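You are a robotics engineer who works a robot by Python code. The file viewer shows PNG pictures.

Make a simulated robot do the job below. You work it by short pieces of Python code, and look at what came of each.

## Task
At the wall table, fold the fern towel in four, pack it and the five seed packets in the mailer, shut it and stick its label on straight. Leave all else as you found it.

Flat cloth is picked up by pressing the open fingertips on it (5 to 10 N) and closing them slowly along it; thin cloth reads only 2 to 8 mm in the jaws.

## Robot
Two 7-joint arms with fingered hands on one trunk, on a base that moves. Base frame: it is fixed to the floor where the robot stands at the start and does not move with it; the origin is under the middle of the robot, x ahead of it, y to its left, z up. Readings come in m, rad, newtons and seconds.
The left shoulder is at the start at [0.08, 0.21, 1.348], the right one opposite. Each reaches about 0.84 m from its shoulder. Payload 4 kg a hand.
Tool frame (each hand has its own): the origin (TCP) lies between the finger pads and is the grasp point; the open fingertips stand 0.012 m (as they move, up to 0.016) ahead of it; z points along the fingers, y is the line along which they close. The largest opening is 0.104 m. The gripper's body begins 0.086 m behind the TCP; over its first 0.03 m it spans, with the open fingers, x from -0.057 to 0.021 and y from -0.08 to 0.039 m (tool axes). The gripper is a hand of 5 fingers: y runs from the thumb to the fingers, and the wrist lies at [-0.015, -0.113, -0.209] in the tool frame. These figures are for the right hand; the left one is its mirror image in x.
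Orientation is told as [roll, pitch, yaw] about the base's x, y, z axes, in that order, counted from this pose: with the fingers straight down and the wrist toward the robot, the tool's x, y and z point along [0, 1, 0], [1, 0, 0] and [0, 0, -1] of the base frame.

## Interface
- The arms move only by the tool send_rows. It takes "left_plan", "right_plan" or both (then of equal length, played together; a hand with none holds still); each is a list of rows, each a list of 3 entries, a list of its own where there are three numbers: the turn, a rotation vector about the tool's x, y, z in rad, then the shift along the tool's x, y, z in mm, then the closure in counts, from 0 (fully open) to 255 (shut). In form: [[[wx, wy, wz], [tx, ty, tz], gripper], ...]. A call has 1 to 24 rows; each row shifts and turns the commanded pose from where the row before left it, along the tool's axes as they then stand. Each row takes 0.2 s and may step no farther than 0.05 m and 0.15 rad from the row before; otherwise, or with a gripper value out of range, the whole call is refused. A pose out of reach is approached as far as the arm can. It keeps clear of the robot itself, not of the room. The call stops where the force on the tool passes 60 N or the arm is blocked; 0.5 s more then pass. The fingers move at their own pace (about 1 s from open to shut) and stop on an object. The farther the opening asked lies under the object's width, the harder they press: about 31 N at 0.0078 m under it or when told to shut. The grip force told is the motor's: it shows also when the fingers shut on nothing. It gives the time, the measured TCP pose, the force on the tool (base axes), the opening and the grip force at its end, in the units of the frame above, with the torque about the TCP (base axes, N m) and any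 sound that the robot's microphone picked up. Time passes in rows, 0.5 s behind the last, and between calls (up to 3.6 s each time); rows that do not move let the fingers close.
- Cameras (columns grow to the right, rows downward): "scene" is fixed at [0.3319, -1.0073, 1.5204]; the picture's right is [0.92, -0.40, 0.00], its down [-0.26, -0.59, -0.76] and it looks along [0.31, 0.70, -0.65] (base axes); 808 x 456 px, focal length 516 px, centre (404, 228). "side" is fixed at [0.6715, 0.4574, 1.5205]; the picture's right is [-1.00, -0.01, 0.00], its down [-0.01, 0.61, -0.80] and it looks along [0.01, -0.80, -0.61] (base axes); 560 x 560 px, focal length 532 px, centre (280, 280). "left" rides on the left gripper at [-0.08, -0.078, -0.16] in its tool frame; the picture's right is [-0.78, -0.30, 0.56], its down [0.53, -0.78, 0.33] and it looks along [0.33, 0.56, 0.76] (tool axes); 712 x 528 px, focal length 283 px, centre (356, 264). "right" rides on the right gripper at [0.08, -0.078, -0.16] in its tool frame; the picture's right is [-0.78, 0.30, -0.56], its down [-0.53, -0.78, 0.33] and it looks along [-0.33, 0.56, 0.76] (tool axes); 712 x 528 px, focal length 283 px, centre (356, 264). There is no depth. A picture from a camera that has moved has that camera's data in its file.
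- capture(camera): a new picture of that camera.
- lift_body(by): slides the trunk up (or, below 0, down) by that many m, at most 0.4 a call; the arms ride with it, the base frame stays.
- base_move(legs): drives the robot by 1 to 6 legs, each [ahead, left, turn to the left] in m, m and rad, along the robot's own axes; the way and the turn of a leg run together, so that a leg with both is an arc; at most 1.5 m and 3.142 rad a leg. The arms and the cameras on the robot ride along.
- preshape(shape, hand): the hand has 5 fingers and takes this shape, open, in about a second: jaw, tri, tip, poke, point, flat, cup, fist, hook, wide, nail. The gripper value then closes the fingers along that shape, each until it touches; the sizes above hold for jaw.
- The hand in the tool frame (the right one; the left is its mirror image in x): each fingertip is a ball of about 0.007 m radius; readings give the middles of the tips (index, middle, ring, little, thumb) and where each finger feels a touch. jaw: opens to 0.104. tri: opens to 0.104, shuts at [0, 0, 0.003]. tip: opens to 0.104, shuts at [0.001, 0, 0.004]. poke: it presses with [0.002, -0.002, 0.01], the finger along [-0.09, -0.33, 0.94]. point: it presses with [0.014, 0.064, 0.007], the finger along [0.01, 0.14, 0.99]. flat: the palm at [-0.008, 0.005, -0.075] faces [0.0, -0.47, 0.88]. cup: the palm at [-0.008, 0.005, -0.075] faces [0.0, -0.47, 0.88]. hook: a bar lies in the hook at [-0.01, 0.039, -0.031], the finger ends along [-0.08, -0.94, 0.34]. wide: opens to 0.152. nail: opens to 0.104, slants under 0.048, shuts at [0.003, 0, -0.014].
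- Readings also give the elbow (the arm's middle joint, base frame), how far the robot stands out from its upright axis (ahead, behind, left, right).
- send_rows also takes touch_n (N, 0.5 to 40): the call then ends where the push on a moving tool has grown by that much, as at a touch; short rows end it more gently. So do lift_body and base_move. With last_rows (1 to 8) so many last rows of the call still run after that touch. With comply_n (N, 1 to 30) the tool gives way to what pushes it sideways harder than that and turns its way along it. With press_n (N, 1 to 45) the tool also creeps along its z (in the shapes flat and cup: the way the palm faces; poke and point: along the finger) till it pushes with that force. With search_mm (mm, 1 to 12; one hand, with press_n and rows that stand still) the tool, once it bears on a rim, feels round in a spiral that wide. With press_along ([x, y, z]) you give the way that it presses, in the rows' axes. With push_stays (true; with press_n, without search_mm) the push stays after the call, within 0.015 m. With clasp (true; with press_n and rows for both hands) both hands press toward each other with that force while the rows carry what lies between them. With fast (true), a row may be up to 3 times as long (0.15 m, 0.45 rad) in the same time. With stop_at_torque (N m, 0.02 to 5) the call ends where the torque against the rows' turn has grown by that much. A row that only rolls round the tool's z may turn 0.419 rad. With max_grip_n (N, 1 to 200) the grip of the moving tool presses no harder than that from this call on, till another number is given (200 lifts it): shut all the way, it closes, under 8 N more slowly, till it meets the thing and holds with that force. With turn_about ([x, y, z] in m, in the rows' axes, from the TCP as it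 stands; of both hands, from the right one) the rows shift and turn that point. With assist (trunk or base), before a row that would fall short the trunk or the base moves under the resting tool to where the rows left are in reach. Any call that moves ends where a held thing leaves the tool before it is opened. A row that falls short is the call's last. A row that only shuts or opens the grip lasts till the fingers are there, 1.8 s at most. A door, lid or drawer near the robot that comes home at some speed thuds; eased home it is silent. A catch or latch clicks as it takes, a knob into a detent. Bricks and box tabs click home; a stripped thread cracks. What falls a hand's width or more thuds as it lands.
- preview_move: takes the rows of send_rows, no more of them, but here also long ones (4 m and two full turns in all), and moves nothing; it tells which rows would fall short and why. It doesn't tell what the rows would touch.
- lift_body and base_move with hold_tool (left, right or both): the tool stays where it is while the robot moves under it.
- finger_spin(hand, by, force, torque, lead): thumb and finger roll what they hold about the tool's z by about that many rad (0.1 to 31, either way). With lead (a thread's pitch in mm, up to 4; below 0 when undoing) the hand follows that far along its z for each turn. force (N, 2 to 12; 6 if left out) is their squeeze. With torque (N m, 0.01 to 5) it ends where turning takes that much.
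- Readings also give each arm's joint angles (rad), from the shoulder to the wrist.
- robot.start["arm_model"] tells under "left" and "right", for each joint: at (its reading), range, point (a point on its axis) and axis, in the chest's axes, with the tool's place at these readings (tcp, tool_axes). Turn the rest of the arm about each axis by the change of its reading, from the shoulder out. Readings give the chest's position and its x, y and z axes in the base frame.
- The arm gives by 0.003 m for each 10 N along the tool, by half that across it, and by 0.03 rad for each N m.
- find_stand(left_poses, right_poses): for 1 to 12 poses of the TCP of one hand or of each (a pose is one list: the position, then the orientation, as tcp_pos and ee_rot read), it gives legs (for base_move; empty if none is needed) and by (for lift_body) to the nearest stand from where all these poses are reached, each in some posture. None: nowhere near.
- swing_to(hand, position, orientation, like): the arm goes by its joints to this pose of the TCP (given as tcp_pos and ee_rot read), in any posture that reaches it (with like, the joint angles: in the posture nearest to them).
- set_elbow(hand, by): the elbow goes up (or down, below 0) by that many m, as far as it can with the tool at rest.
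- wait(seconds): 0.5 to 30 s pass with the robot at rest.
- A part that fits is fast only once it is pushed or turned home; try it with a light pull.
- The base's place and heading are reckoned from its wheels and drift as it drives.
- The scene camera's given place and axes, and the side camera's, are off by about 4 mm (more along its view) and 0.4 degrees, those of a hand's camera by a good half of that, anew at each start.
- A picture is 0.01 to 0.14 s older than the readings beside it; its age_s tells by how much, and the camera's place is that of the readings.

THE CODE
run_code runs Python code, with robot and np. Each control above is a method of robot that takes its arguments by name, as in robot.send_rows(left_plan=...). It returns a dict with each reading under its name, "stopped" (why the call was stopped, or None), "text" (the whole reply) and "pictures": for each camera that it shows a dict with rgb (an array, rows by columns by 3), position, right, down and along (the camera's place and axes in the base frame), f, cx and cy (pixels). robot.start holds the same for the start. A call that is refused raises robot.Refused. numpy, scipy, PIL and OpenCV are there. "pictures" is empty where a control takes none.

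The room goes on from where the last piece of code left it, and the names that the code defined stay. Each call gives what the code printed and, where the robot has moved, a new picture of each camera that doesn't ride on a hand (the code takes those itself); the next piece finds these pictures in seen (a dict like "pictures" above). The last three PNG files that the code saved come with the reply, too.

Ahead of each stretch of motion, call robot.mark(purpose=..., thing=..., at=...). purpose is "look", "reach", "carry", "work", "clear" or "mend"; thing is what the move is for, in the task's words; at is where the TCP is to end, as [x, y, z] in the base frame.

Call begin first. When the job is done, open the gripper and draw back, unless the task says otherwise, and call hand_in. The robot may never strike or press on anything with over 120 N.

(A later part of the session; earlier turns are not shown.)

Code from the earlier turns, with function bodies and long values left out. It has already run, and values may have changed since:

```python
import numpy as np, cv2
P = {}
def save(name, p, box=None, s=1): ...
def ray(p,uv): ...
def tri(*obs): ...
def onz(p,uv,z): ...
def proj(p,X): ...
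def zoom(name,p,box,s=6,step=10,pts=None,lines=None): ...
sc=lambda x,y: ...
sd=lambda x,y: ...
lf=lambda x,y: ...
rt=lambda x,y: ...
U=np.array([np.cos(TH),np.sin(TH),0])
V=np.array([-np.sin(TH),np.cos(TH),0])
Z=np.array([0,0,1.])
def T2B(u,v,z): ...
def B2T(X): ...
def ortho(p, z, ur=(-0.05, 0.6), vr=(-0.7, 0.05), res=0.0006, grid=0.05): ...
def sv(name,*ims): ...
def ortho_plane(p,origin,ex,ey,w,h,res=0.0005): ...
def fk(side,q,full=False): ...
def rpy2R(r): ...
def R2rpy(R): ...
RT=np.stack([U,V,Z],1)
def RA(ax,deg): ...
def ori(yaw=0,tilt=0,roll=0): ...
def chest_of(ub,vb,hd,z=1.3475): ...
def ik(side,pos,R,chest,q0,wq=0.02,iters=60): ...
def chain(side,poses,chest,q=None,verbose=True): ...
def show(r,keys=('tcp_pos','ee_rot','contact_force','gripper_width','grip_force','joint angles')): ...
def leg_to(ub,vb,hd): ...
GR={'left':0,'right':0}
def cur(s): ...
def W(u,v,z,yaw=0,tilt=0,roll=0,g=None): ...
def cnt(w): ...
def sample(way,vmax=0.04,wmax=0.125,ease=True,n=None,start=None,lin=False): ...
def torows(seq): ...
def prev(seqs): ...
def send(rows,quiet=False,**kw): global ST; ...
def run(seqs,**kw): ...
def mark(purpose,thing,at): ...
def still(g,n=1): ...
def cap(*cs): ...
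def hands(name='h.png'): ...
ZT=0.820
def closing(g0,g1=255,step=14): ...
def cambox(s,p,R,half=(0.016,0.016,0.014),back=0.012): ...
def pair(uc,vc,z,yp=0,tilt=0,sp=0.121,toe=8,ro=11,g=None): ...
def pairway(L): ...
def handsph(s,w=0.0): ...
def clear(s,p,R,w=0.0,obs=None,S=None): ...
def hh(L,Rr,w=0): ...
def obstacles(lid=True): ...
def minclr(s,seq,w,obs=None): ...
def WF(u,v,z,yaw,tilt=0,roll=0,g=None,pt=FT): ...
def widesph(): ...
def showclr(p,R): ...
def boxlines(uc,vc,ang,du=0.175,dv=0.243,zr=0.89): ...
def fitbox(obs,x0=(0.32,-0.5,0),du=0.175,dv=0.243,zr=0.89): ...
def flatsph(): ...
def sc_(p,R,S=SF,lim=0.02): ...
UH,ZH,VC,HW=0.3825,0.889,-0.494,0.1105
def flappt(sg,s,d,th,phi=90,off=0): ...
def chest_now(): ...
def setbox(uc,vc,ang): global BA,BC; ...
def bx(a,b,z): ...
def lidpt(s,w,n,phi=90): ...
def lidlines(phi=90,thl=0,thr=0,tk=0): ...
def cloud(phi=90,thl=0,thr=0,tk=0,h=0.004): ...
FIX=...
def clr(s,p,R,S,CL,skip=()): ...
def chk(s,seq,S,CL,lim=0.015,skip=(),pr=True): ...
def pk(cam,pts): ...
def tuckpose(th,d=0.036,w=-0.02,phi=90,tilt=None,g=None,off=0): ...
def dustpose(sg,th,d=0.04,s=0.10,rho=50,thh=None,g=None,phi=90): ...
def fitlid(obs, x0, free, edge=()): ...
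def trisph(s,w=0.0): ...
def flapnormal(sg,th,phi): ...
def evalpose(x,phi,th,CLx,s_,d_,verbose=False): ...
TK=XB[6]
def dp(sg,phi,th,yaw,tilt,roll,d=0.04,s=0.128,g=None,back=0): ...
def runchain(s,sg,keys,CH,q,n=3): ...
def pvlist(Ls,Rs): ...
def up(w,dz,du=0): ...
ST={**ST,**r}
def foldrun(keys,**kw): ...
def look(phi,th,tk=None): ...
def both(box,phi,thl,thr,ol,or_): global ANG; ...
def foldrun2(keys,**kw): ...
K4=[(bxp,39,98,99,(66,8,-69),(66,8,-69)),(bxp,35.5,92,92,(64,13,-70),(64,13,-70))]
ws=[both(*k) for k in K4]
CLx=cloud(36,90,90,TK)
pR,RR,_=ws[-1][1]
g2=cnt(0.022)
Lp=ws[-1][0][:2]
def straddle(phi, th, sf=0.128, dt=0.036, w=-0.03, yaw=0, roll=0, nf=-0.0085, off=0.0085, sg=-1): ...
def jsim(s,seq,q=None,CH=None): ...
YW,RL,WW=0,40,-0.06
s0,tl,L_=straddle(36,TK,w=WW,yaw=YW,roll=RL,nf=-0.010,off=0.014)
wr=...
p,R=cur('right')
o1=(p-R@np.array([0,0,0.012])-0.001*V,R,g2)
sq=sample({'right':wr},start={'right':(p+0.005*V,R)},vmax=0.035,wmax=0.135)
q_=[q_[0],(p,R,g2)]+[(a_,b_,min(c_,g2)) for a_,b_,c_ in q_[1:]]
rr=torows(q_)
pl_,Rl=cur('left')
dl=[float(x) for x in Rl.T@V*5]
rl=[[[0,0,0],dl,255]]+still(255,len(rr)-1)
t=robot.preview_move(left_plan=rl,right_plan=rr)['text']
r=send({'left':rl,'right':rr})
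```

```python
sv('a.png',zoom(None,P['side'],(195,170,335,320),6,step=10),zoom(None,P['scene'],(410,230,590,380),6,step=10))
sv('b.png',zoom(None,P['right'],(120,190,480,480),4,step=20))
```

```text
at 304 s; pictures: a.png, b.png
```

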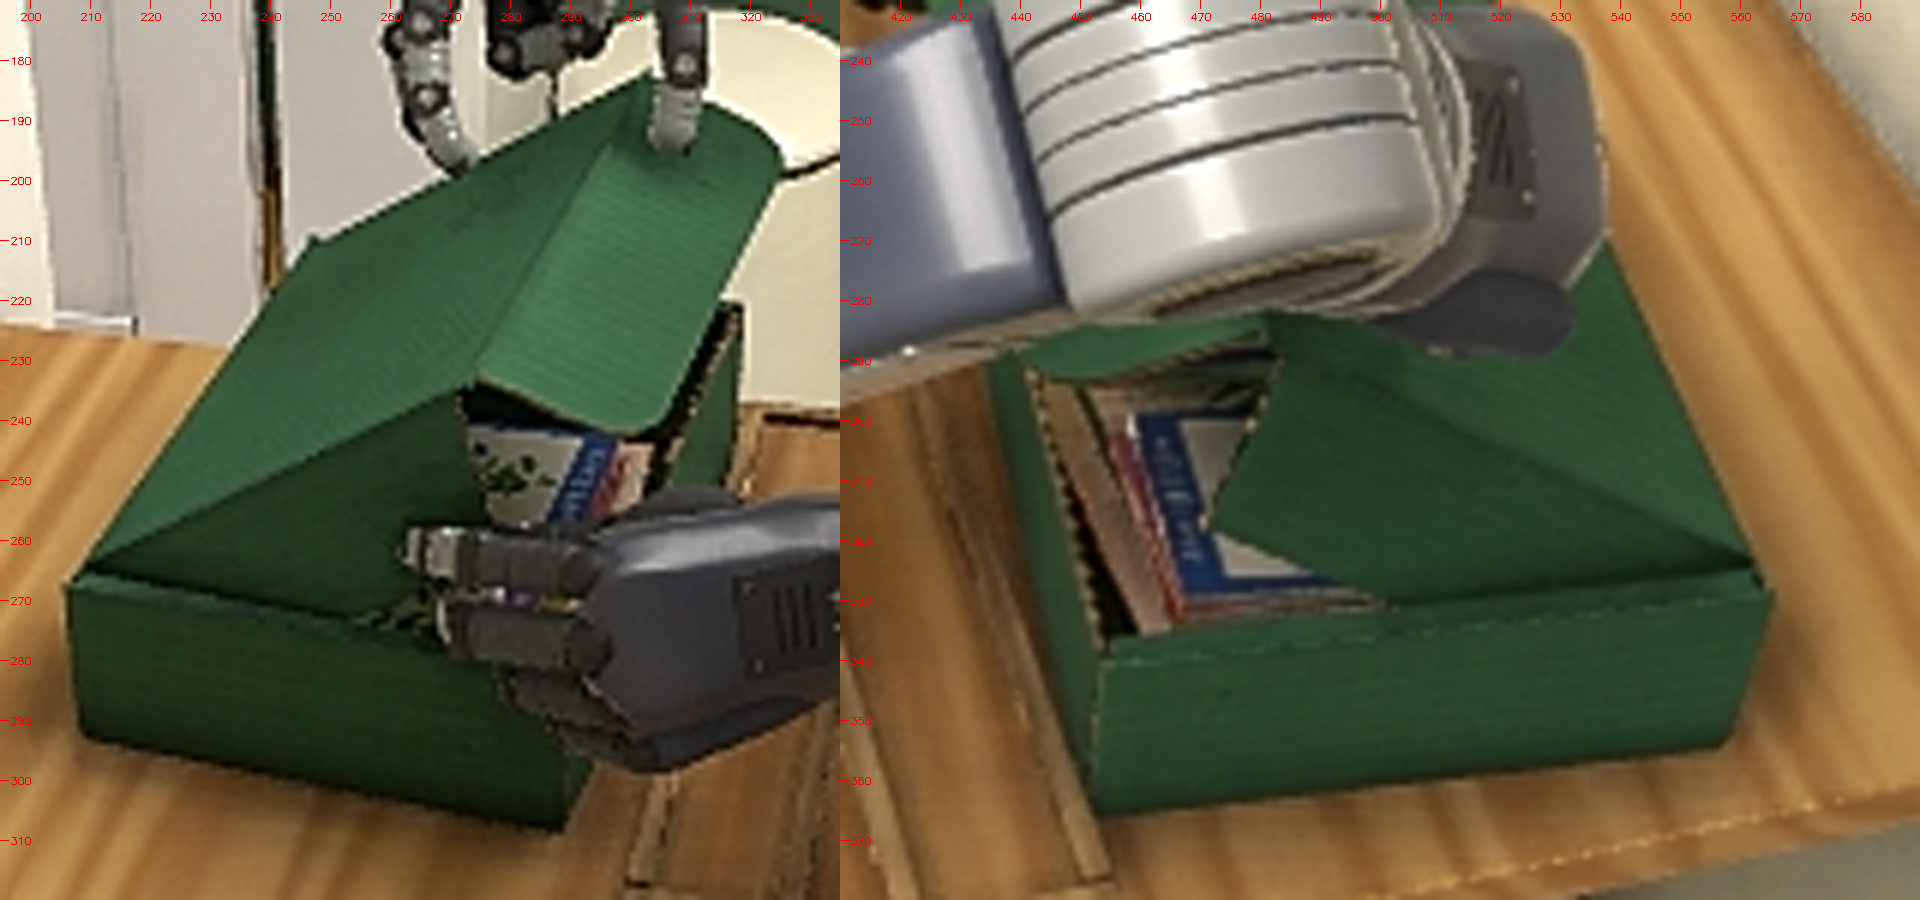

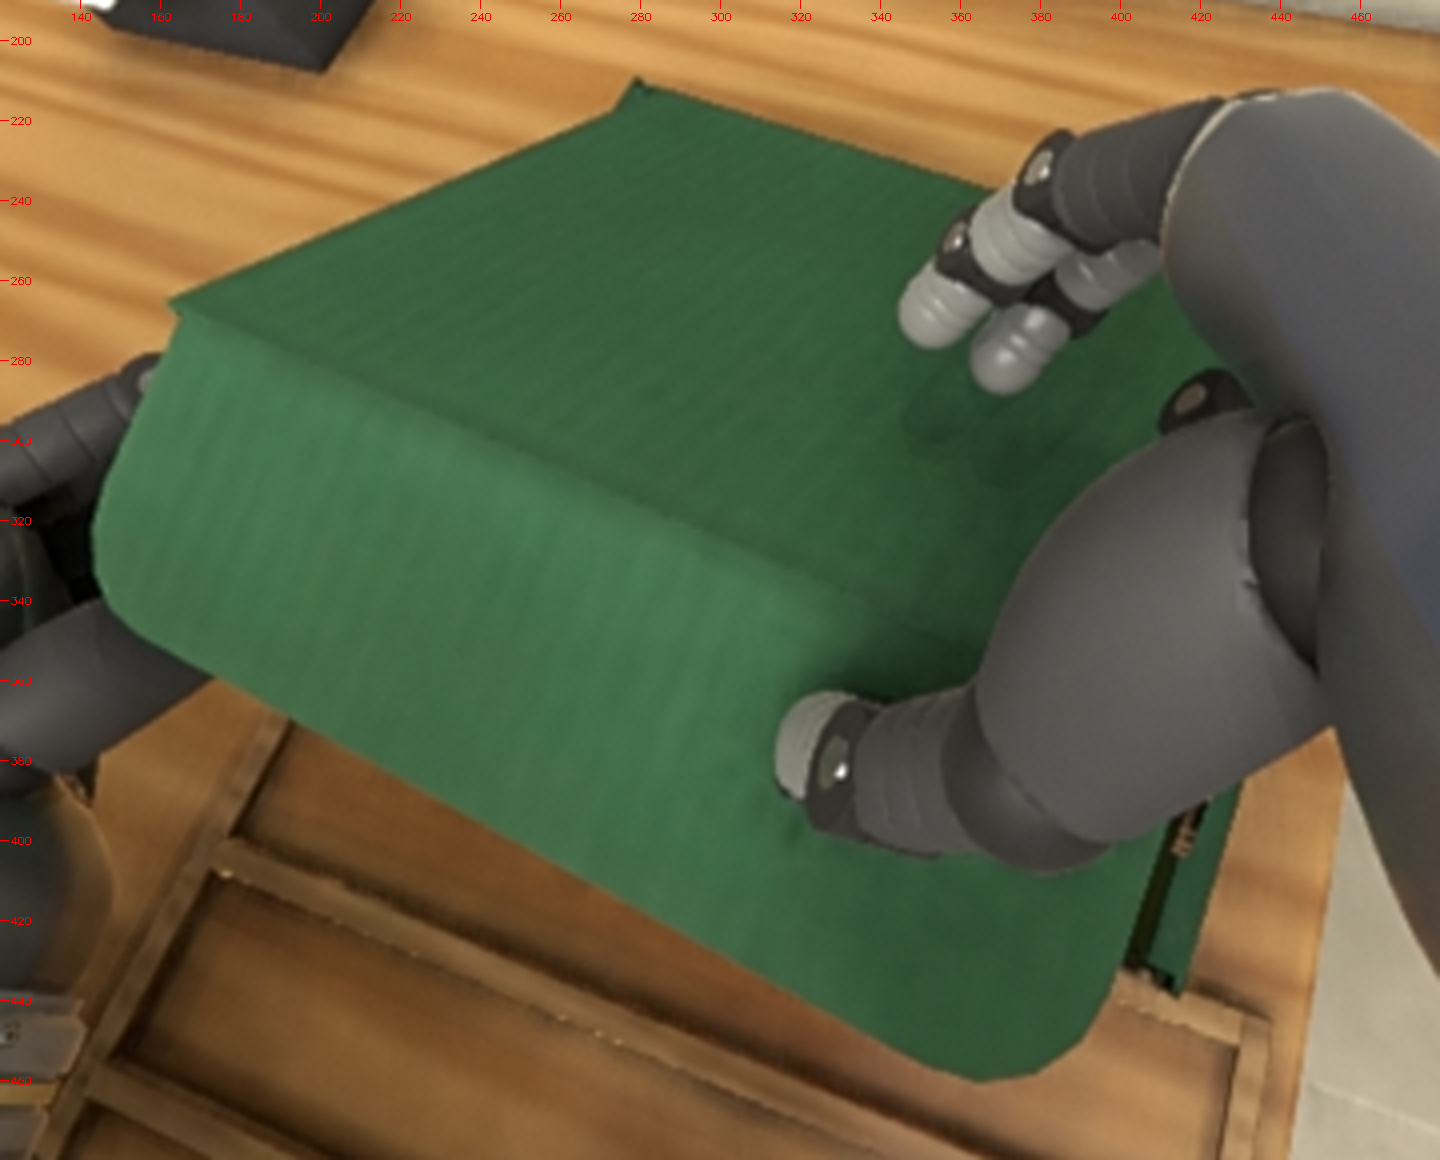

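```python
ob=[('right',('lid',0.169,HW),(162,265.5)),('right',('box',0.0865,0.12,0.888),(279,209)),('right',('box',-0.0865,-0.12,0.888),(414.5,439)),
    ('scene',('box',-0.0865,-0.12,ZT),(452,366)),('scene',('box',0.0865,-0.12,ZT),(557.5,354.3)),('scene',('box',0.0865,-0.12,0.888),(565.5,328.5)),('scene',('box',-0.0865,-0.12,0.888),(453.5,340.5)),('scene',('dr',0.144,0.055),(471,318.5)),
    ('side',('box',-0.0865,0.12,ZT),(288.5,309)),('side',('box',0.0865,0.12,ZT),(208.5,293)),('side',('box',0.0865,0.12,0.888),(206,267.5)),('side',('lid',0.169,HW),(273.5,233)),('side',('lid',0.169,-HW),(303,182)),('side',('box',-0.0865,-0.12,0.888),(318.5,220.5))]
ed=[('right',('tk',0.058,0.08),('tk',0.058,-0.02),(173,359)),('right',('tk',0.058,0.08),('tk',0.058,-0.02),(340,451))]
XB=fitlid(ob,[0.296,-0.503,-6,36,90,90,51.6],[0,1,2,3,6],ed); ANG=XB[2]; PH=XB[3]; TK=XB[6]
print([np.round(bx(a_,b_,0)[:2],3) for a_ in (-0.0865,0.0865) for b_ in (0.12,-0.12)])
p,R=cur('right')
for nm,x in zip(('i','m','r','l','t'),ST['right_fingertips']):
    q=BA.T@(B2T(p+R@np.array(x))-lidpt(0,0,0,PH)); a_=np.radians(PH); print(nm,'s,n,w',np.round([-q[0]*np.cos(a_)+q[2]*np.sin(a_),-q[0]*np.sin(a_)-q[2]*np.cos(a_),q[1]],4))
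```

```text
[ 0.2921 -0.5033 -5.7631 36.4646 90.     90.     42.4742] [ 2.5 -1.4  1.1  0.5  1.6 -3.3 -1.3  0.9 -2.5  0.7 -2.2 -0.1 -0.1 -0.2 -1.4 -1.7  1.4  1.   2.1  1.4  2.   0.7 -0.1  2.1  0.9  0.8  0.7  1.6 -0.8
  0.7]
[array([ 0.218, -0.375]), array([ 0.194, -0.614]), array([ 0.39 , -0.393]), array([ 0.366, -0.631])]
i s,n,w [ 0.1254 -0.0303 -0.0381]
m s,n,w [ 0.119  -0.0223 -0.0521]
r s,n,w [ 0.1712 -0.0372 -0.1073]
l s,n,w [ 0.1711 -0.034  -0.1202]
t s,n,w [ 0.1926  0.0087 -0.0549]
at 304 s; pictures: none, as the robot has not moved
```

```python
import inspect
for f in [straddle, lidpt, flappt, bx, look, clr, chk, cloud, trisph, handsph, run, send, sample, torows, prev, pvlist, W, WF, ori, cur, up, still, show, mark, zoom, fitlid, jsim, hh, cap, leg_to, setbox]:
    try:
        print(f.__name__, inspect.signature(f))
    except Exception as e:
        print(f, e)
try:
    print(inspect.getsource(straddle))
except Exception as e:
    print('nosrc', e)
print({k:(v if k not in('pictures','text') else '...') for k,v in ST.items()})
P=cap('scene','side','left','right')
look(PH,95,TK)
```

```text
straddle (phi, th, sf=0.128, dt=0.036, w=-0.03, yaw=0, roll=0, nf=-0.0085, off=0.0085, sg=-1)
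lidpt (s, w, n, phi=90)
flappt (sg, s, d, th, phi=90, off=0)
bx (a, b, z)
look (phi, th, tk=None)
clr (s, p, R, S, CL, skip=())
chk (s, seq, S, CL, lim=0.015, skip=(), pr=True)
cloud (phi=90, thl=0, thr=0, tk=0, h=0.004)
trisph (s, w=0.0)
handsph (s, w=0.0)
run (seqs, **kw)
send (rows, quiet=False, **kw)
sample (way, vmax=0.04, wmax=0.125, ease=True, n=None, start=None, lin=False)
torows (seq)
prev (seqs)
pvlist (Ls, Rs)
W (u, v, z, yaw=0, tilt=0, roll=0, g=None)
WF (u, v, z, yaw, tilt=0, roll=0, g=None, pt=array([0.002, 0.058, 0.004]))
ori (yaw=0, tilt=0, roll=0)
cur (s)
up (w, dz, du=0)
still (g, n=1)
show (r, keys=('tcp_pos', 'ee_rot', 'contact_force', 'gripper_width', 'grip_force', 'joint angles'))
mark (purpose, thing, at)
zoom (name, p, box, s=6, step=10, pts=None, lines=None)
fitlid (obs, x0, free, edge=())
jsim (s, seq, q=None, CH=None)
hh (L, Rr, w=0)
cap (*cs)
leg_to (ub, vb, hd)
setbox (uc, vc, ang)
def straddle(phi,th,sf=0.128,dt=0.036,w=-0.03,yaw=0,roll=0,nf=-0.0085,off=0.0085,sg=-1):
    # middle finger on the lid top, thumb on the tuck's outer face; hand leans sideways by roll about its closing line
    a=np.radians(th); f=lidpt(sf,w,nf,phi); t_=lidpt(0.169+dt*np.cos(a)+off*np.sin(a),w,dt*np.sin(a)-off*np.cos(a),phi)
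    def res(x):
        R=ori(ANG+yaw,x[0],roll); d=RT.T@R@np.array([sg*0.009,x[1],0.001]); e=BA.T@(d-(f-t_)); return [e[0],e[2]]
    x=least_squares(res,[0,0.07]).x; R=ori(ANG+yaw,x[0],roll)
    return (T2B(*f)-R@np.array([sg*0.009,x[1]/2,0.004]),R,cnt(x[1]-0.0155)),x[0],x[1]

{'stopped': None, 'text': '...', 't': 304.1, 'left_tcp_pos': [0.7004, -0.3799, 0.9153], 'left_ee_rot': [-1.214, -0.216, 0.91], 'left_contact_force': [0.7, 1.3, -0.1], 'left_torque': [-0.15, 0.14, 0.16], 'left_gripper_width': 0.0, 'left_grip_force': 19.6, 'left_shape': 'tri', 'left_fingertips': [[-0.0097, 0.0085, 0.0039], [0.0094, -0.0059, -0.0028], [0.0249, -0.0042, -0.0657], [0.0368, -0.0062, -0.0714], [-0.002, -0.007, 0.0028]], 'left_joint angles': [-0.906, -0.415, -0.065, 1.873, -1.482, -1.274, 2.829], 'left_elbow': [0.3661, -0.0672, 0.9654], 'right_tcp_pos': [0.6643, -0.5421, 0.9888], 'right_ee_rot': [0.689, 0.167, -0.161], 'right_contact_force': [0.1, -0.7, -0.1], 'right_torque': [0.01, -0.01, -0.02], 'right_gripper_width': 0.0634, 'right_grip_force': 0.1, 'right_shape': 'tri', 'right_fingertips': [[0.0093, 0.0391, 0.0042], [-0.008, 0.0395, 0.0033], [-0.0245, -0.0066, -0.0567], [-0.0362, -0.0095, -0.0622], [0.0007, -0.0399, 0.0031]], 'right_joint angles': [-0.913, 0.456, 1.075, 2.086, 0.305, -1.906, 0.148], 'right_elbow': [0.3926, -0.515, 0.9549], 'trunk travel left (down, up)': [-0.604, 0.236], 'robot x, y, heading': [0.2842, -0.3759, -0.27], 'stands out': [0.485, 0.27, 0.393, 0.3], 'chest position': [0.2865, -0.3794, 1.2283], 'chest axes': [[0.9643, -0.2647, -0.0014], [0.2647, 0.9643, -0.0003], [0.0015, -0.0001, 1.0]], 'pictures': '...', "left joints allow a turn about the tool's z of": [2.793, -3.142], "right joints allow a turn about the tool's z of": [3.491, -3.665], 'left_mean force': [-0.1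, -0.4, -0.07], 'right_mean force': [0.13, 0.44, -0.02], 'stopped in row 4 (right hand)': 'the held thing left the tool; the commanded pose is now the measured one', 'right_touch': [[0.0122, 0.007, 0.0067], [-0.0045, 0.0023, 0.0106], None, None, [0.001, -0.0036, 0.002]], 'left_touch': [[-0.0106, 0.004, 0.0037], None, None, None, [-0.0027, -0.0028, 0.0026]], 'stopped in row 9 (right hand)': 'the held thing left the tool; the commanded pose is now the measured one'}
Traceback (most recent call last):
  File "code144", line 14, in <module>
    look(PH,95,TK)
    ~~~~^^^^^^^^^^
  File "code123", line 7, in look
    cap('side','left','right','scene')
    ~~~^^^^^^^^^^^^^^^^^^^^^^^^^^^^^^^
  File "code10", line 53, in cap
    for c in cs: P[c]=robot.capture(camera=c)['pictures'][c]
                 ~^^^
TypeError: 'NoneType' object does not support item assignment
at 304 s; pictures: none, as the robot has not moved
```

```python
P={}
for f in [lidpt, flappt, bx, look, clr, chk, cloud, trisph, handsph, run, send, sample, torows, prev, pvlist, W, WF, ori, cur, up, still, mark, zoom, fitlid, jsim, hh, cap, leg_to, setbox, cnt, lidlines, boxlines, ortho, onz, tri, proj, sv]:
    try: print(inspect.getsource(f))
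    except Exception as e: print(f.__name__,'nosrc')
look(PH,95,TK)
```

```text
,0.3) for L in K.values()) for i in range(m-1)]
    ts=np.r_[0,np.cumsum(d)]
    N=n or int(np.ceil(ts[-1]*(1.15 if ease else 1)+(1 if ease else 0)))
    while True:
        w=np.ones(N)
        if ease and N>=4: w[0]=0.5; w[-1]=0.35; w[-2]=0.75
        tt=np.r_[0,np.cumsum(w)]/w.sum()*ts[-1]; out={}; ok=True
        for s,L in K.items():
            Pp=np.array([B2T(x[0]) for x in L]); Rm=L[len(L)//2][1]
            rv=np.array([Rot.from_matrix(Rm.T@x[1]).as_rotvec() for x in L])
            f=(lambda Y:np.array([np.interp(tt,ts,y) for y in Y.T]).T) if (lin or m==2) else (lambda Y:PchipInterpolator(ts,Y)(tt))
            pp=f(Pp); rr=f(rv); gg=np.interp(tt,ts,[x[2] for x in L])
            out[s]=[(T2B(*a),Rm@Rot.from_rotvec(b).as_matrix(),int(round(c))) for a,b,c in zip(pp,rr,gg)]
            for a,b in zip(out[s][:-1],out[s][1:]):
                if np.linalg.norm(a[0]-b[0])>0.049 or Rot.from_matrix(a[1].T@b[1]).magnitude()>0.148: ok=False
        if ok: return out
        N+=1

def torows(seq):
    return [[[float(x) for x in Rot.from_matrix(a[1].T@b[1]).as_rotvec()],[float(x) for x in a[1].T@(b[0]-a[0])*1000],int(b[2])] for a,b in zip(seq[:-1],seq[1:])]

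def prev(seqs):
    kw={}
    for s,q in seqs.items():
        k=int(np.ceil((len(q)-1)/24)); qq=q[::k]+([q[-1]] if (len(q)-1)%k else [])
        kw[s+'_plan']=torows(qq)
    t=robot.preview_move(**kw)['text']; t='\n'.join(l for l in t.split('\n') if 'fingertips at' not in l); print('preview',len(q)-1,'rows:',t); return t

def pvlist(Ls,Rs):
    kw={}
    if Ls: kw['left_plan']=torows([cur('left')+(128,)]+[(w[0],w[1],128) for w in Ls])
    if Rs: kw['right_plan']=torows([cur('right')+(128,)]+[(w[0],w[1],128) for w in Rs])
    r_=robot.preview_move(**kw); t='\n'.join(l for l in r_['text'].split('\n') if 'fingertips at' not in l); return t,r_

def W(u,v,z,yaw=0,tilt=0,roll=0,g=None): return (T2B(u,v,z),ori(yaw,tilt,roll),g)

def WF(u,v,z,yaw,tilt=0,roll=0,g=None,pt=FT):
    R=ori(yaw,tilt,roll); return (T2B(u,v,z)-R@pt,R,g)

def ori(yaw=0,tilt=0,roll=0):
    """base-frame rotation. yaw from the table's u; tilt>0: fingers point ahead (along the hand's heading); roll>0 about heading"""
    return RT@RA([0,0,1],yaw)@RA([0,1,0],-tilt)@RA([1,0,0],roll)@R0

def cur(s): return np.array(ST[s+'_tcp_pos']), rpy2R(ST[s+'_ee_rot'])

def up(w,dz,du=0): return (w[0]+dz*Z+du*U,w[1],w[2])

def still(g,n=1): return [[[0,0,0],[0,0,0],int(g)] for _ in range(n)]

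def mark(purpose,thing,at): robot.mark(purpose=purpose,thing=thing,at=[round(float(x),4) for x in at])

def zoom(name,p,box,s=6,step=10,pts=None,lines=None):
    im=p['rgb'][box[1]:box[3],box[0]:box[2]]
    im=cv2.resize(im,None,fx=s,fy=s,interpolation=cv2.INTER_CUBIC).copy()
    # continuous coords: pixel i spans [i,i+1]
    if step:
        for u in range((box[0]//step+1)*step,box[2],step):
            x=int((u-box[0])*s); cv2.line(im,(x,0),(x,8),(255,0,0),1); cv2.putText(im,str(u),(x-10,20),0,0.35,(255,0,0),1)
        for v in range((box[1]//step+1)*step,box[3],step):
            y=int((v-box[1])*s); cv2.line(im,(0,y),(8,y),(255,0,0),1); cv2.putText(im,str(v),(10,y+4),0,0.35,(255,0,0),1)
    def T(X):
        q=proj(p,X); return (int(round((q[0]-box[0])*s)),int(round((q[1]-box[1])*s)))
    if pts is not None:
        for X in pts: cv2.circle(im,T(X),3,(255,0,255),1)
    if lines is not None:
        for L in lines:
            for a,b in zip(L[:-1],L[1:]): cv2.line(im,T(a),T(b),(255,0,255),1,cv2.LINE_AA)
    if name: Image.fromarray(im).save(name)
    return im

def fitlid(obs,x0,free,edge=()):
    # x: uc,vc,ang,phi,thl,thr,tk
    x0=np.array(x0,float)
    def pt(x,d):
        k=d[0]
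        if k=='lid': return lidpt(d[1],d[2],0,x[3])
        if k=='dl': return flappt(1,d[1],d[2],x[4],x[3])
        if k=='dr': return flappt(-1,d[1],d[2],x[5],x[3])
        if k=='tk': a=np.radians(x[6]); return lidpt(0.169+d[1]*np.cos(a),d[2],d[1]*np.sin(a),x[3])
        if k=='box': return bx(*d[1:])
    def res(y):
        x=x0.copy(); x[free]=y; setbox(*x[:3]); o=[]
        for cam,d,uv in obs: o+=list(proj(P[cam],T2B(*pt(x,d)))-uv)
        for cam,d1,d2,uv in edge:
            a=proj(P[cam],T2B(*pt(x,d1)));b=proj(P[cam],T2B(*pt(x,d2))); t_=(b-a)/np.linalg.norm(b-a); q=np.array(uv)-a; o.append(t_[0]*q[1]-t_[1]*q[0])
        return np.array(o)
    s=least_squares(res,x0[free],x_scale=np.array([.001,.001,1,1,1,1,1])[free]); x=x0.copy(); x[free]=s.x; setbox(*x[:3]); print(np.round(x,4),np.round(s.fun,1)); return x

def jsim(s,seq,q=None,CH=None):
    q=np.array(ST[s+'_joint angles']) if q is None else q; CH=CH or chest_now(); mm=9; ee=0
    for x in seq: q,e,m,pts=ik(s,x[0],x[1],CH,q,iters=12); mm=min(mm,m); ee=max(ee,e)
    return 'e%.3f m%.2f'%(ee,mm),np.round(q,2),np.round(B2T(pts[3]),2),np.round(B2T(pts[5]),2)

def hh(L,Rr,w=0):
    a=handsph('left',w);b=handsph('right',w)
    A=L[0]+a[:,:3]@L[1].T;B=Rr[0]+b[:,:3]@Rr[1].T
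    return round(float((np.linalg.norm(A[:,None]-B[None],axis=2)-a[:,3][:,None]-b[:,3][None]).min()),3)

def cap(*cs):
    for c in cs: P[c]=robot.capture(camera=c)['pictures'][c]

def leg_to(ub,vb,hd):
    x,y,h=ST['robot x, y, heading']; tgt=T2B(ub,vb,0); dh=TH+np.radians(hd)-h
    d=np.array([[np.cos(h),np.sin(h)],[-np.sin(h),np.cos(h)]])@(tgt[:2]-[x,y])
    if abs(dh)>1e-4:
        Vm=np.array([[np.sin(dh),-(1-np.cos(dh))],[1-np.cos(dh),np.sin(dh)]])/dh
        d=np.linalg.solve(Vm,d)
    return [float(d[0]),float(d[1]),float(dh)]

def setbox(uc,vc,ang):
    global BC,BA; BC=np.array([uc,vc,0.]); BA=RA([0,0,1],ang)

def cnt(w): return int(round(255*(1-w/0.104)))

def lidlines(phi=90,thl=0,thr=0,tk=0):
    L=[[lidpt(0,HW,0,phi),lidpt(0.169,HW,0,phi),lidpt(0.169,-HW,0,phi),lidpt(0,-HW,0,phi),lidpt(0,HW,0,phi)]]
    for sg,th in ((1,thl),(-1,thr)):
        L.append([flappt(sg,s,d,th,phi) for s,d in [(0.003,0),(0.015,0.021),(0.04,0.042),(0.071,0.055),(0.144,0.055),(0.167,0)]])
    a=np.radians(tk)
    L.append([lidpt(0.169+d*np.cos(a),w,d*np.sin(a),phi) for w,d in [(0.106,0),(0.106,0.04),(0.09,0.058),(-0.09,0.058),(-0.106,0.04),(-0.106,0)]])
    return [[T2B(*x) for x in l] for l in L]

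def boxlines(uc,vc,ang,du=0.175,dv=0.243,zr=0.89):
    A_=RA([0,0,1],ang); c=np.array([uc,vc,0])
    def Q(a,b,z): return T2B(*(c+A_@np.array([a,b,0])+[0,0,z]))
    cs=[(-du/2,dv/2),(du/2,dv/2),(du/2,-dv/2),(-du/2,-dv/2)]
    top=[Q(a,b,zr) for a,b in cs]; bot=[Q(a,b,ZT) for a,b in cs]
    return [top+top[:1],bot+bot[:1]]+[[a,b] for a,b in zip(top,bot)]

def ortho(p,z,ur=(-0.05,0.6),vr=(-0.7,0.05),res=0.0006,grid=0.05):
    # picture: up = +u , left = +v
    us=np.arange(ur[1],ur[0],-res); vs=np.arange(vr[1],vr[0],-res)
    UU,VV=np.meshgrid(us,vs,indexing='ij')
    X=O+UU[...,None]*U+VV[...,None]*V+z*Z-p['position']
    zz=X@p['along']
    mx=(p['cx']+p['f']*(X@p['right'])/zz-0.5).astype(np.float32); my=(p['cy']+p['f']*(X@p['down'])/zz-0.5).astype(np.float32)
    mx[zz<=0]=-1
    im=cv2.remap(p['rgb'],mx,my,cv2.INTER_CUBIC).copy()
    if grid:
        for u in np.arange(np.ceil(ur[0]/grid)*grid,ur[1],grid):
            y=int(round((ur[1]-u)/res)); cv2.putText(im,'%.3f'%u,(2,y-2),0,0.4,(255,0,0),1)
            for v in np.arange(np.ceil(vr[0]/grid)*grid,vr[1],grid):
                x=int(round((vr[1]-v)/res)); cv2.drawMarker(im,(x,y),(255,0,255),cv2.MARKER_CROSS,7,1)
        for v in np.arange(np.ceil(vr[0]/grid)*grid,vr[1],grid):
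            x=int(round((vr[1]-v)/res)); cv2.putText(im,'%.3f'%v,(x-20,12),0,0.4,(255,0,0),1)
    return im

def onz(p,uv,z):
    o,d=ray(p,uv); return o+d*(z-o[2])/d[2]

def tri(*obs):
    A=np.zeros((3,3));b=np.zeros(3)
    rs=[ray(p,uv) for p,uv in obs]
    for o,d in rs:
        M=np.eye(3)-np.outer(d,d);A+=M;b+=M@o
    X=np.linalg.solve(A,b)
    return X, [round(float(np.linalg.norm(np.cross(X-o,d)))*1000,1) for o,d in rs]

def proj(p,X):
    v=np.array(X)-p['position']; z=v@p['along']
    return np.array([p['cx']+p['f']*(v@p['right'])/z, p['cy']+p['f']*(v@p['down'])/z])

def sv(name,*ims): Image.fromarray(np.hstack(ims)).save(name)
at 304 s; pictures: h.png, b.png
```

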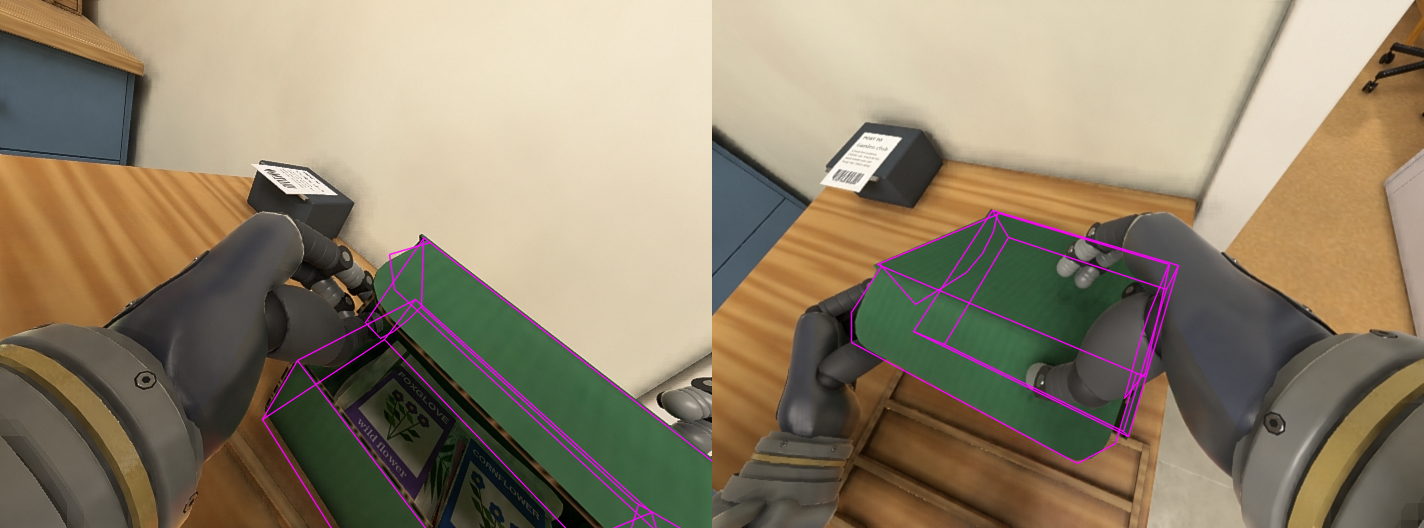

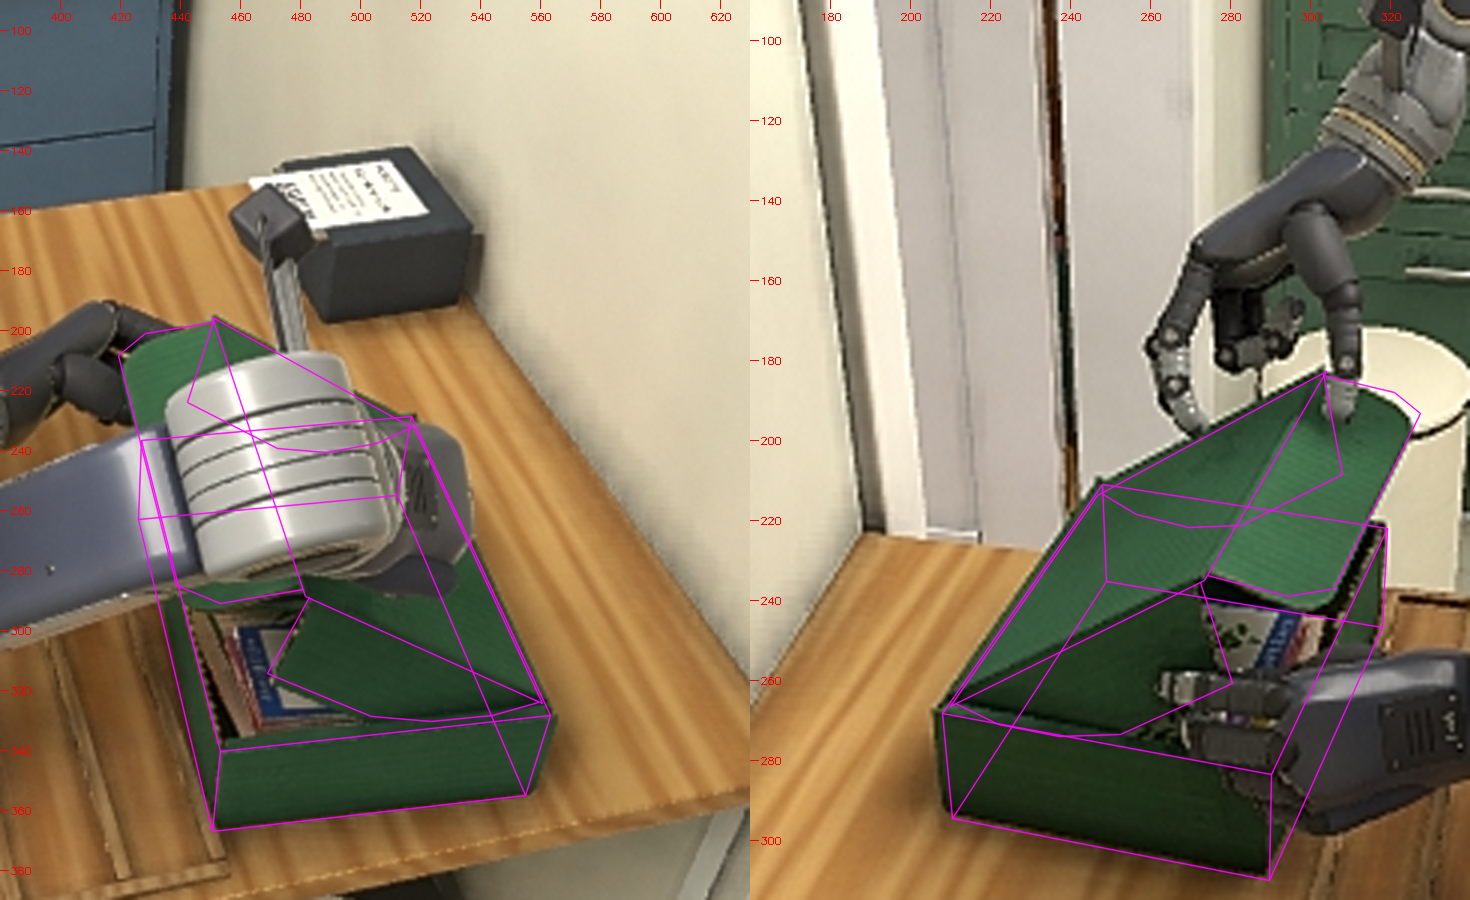

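```python
print(FIX if len(str(FIX))<1500 else list(FIX))
pL,RL=cur('left')
print(np.round(RT.T@RL,2))
CLn=cloud(PH,92,92,TK)
g22=cnt(0.022)
L0=(pL,RL,g22)
L1=(pL-0.012*RL[:,2],RL,g22)
L2=(L1[0]-0.022*U+0.045*V+0.008*Z,ori(62,12,-64),g22)
L3=W(0.25,-0.285,0.965,52,10,-35,cnt(0.03))
L4=W(0.33,-0.30,1.01,5,5,-8,cnt(0.04))
L5=W(0.405,-0.44,0.985,-60,0,-5,cnt(0.06))
L6=W(0.412,-0.54,0.93,-85,0,-4,cnt(0.08))
L7=W(0.4045,-0.545,0.872,-85,0,-4,cnt(0.08))
Ls=[L1,L2,L3,L4,L5,L6,L7]
GRs=GR['left']; GR['left']=g22
sq=sample({'left':Ls},vmax=0.04,wmax=0.13)
GR['left']=GRs
wR,tl,Lw=straddle(PH-0.7,TK+4,w=-0.06,roll=40,dt=0.034)
print('right',np.round(B2T(wR[0]),4),tl,Lw,wR[2])
for x in sq['left']:
    w_=0.104*(1-x[2]/255)
    c=clr('left',x[0],x[1],trisph('left',w_),CLn)
    print(np.round(B2T(x[0]),3),{k:v for k,v in c.items() if v[0]<0.02},hh(x,wR,0.06))
print(pvlist(Ls,None)[0])
print(jsim('left',sq['left']))
print(clr('right',wR[0],wR[1],trisph('right',Lw-0.0155),CLn))
```

```text
{'printer': ((0.403, -0.21, 0.82), (0.515, -0.088, 0.896)), 'label': ((0.372, -0.19, 0.894), (0.49, -0.11, 0.898)), 'wall': ((0.528, -0.66, 0), (0.7, 0.5, 2)), 'frame': ((0.5, -0.78, 0), (0.7, -0.66, 2.1))}
[[-0.22  0.45  0.87]
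 [ 0.34  0.87 -0.37]
 [-0.92  0.21 -0.34]]
right [ 0.2382 -0.5538  0.9828] -9.652654300290688 0.07538943791826254 108
[ 0.259 -0.386  0.915] {'dl': (0.006, 20), 'front': (0.013, 11), 'sides': (0.013, 11)} 0.133
[ 0.245 -0.378  0.921] {'dl': (0.004, 20)} 0.138
[ 0.228 -0.344  0.926] {} 0.166
[ 0.227 -0.324  0.932] {} 0.183
[ 0.231 -0.308  0.941] {} 0.197
[ 0.238 -0.295  0.95 ] {} 0.208
[ 0.245 -0.287  0.959] {} 0.206
[ 0.252 -0.285  0.967] {} 0.198
[ 0.26  -0.285  0.974] {} 0.192
[ 0.27  -0.287  0.982] {} 0.187
[ 0.281 -0.288  0.99 ] {} 0.184
[ 0.292 -0.29   0.997] {} 0.182
[ 0.304 -0.292  1.003] {} 0.183
[ 0.315 -0.295  1.007] {} 0.185
[ 0.325 -0.298  1.01 ] {} 0.189
[ 0.334 -0.302  1.01 ] {} 0.195
[ 0.343 -0.308  1.009] {} 0.199
[ 0.352 -0.317  1.008] {} 0.202
[ 0.361 -0.328  1.007] {} 0.203
[ 0.37  -0.342  1.005] {} 0.203
[ 0.379 -0.357  1.002] {} 0.201
[ 0.386 -0.374  0.999] {} 0.189
[ 0.393 -0.392  0.996] {} 0.175
[ 0.399 -0.41   0.992] {} 0.162
[ 0.403 -0.429  0.988] {} 0.149
[ 0.406 -0.45   0.982] {} 0.136
[ 0.409 -0.48   0.972] {} 0.119
[ 0.411 -0.513  0.957] {} 0.107
[ 0.412 -0.536  0.939] {} 0.1
[ 0.411 -0.543  0.914] {} 0.097
[ 0.407 -0.545  0.886] {'lid': (0.015, 20), 'back': (0.014, 20)} 0.098
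[ 0.404 -0.545  0.872] {'lid': (0.011, 21), 'back': (0.01, 21)} 0.092
every row is in reach
('e0.000 m0.15', array([-0.23,  0.86, -0.08,  0.86,  0.66, -1.47, -1.07]), array([ 0.15, -0.32,  1.02]), array([ 0.42, -0.43,  1.08]))
{'printer': (0.366, 0), 'label': (0.374, 0), 'wall': (0.229, 7), 'frame': (0.213, 7), 'lid': (-0.003, 5), 'dl': (0.151, 0), 'dr': (0.0, 17), 'tuck': (-0.004, 20), 'front': (0.09, 20), 'back': (0.115, 6), 'sides': (0.085, 5)}
at 304 s; pictures: scene, side
```

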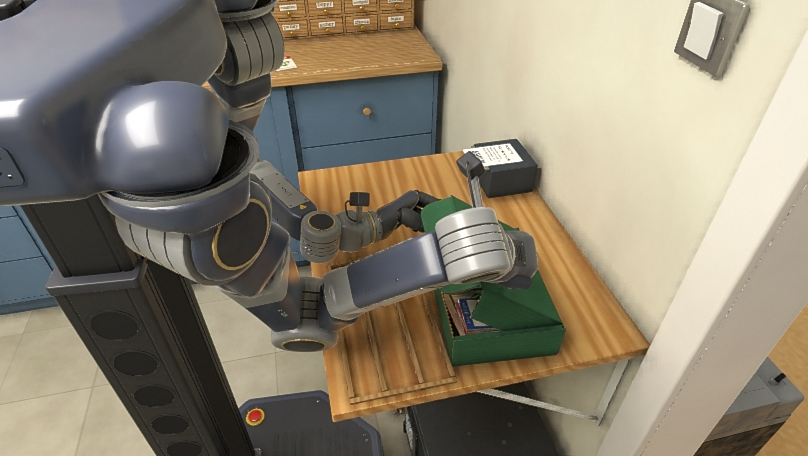

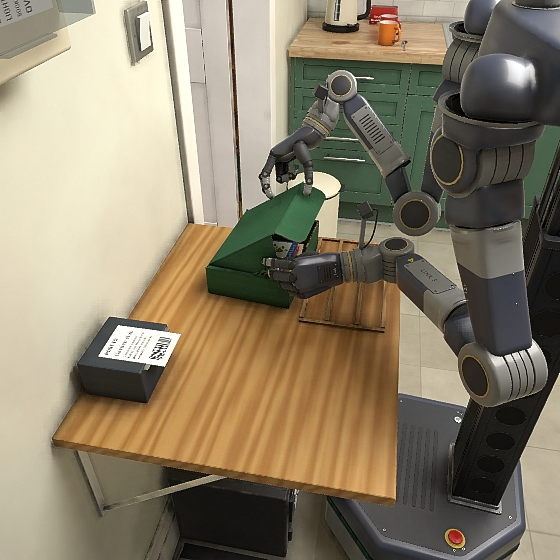

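```python
wR,tl,Lw=straddle(PH-0.5,TK+3,w=-0.064,roll=38,dt=0.034)
print(clr('right',wR[0],wR[1],trisph('right',Lw-0.0155),CLn))
t_=pvlist(None,[wR])[0]; print(t_); assert t_.startswith('every row')
mark('work','mailer lid',wR[0])
r=run(sample({'right':[wR]},n=4))
print(r.get('right_touch'),r.get('left_touch'))
mark('clear','mailer dust flap',L2[0])
sq=sample({'left':[L1,L2]},vmax=0.018,start={'left':cur('left')})
rows=still(g22,1)+[[a,b,g22] for a,b,c in torows(sq['left'])]
print(len(rows))
r=send({'left':rows})
print(r.get('right_touch'),r.get('left_touch'))
look(PH,92,TK+3)
```

```text
{'printer': (0.369, 0), 'label': (0.378, 0), 'wall': (0.228, 7), 'frame': (0.212, 7), 'lid': (-0.002, 5), 'dl': (0.155, 0), 'dr': (0.005, 17), 'tuck': (-0.003, 20), 'front': (0.092, 20), 'back': (0.115, 6), 'sides': (0.083, 5)}
every row is in reach
t 305.4 stopped None
left T [ 0.2588 -0.386   0.9149] rot [-1.215, -0.212, 0.908] F [1.4, 0.1, -0.6] w 0.0 g 20.2 q [-0.906, -0.415, -0.065, 1.871, -1.482, -1.274, 2.829]
right T [ 0.2395 -0.556   0.9826] rot [0.664, 0.18, -0.284] F [1.2, -0.7, 2.2] w 0.0608 g 0.0 q [-1.035, 0.351, 1.124, 2.183, 0.278, -1.838, 0.295]
[None, [-0.0121, 0.0382, 0.0121], None, None, None] [[-0.0108, 0.0042, 0.0056], None, None, None, [-0.0016, -0.0033, 0.0023]]
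7
t 308.7 stopped None
left T [ 0.2261 -0.3364  0.9264] rot [-1.116, -0.224, 0.896] F [0.5, 0.5, 0.0] w 0.0199 g 0.1 q [-0.895, -0.625, -0.073, 2.065, -1.433, -1.281, 2.756]
right T [ 0.2396 -0.5564  0.9825] rot [0.664, 0.18, -0.284] F [1.3, -0.1, 1.5] w 0.0602 g 0.0 q [-1.033, 0.351, 1.124, 2.182, 0.279, -1.838, 0.293]
[None, [-0.0138, 0.0367, 0.0121], None, None, None] None
at 309 s; pictures: scene, side, h.png, b.png
```

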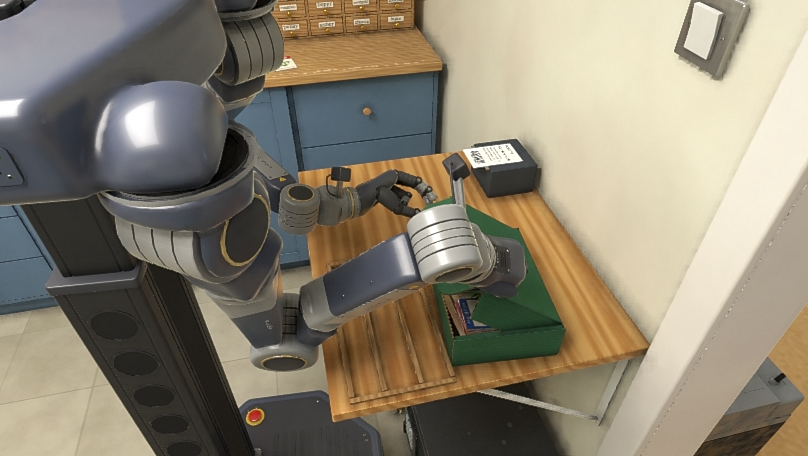

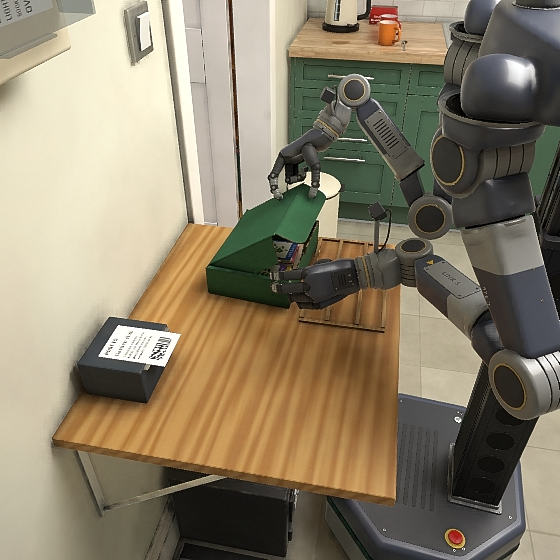

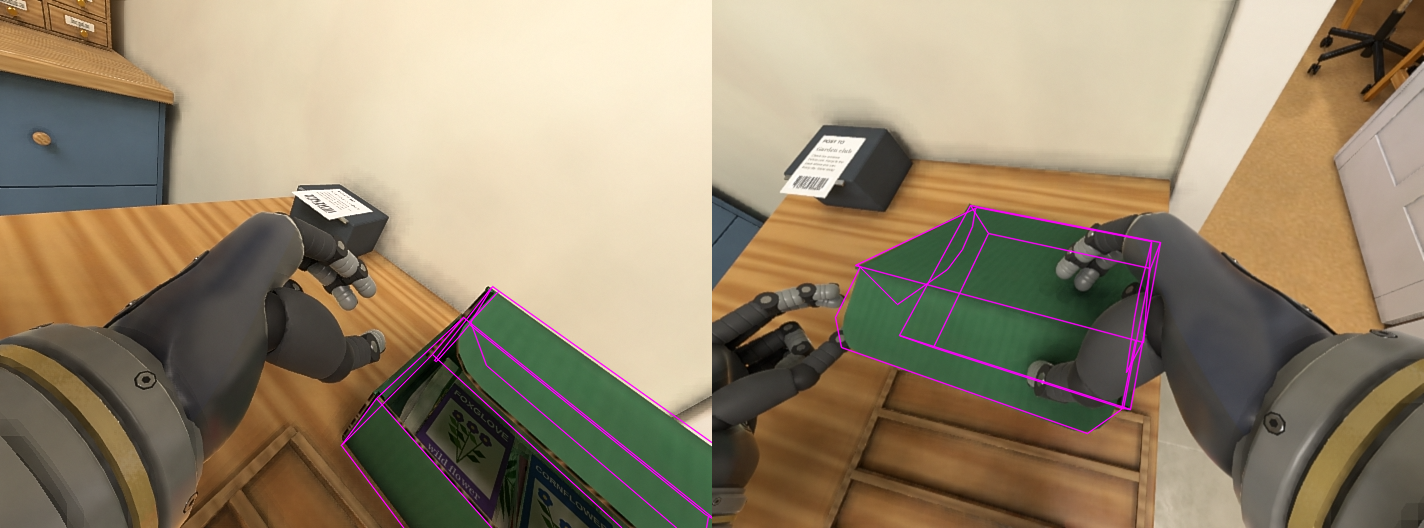

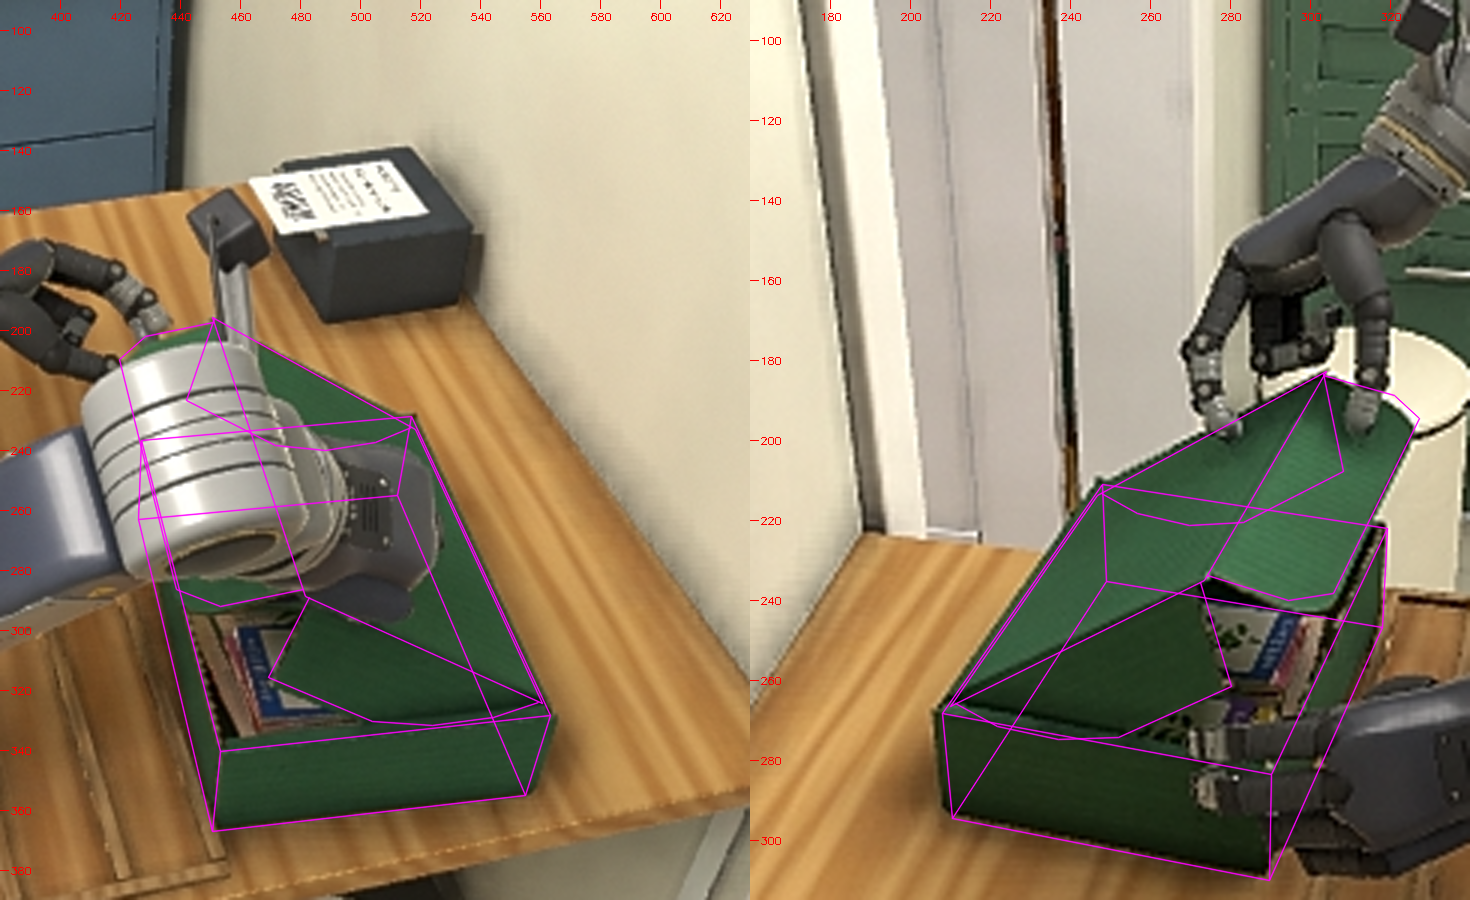

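```python
L6=W(*bx(0.112,-0.036,0.93),-85+ANG,0,-4,cnt(0.08))
L7=W(*bx(0.1015,-0.04,0.872),-85+ANG,0,-4,cnt(0.08))
L3=W(0.25,-0.295,0.965,50,10,-35,cnt(0.03))
L4=W(0.32,-0.315,1.005,5,5,-8,cnt(0.04))
L5=W(0.39,-0.44,0.985,-62,0,-5,cnt(0.06))
Ls=[L3,L4,L5,L6,L7]
sq=sample({'left':Ls},vmax=0.042,wmax=0.14)
m=1
for x in sq['left']:
    w_=0.104*(1-x[2]/255)
    c=clr('left',x[0],x[1],trisph('left',w_),CLn); h_=hh(x,cur('right'),0.06)
    o={k:v for k,v in c.items() if v[0]<0.02}
    if o or h_<0.06: print(np.round(B2T(x[0]),3),o,h_)
    m=min(m,min(v[0] for v in c.values()),h_)
t_=prev(sq); print(m); assert t_.startswith('every row') and m>-0.001
mark('reach','mailer back wall',L7[0])
r=run(sq)
print(r.get('right_touch'),r.get('left_touch'),r['left_fingertips'])
look(PH,92,TK+3)
```

```text
[ 0.392 -0.553  0.885] {'lid': (0.006, 20), 'dr': (0.018, 1), 'back': (0.005, 20), 'sides': (0.018, 1)} 0.08
[ 0.389 -0.553  0.872] {'lid': (0.001, 21), 'dr': (0.015, 1), 'back': (0.001, 21), 'sides': (0.015, 1)} 0.081
preview 31 rows: every row is in reach
0.001
t 316.2 stopped None
left T [ 0.3901 -0.5537  0.8723] rot [-0.069, -0.001, -1.765] F [0.4, -0.1, 0.1] w 0.0823 g 0.1 q [-0.428, 0.866, 0.337, 0.876, 0.386, -1.587, -1.255]
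right T [ 0.2396 -0.5574  0.9826] rot [0.664, 0.18, -0.284] F [0.9, 0.4, 1.0] w 0.0597 g 0.1 q [-1.038, 0.347, 1.126, 2.189, 0.281, -1.838, 0.298]
[None, [-0.013, 0.037, 0.0119], None, None, None] None [[-0.0085, 0.0479, 0.0042], [0.0078, 0.0473, 0.0038], [0.0251, -0.0067, -0.0549], [0.0361, -0.0085, -0.0615], [0.0002, -0.0483, 0.0035]]
at 316 s; pictures: scene, side, h.png, b.png
```

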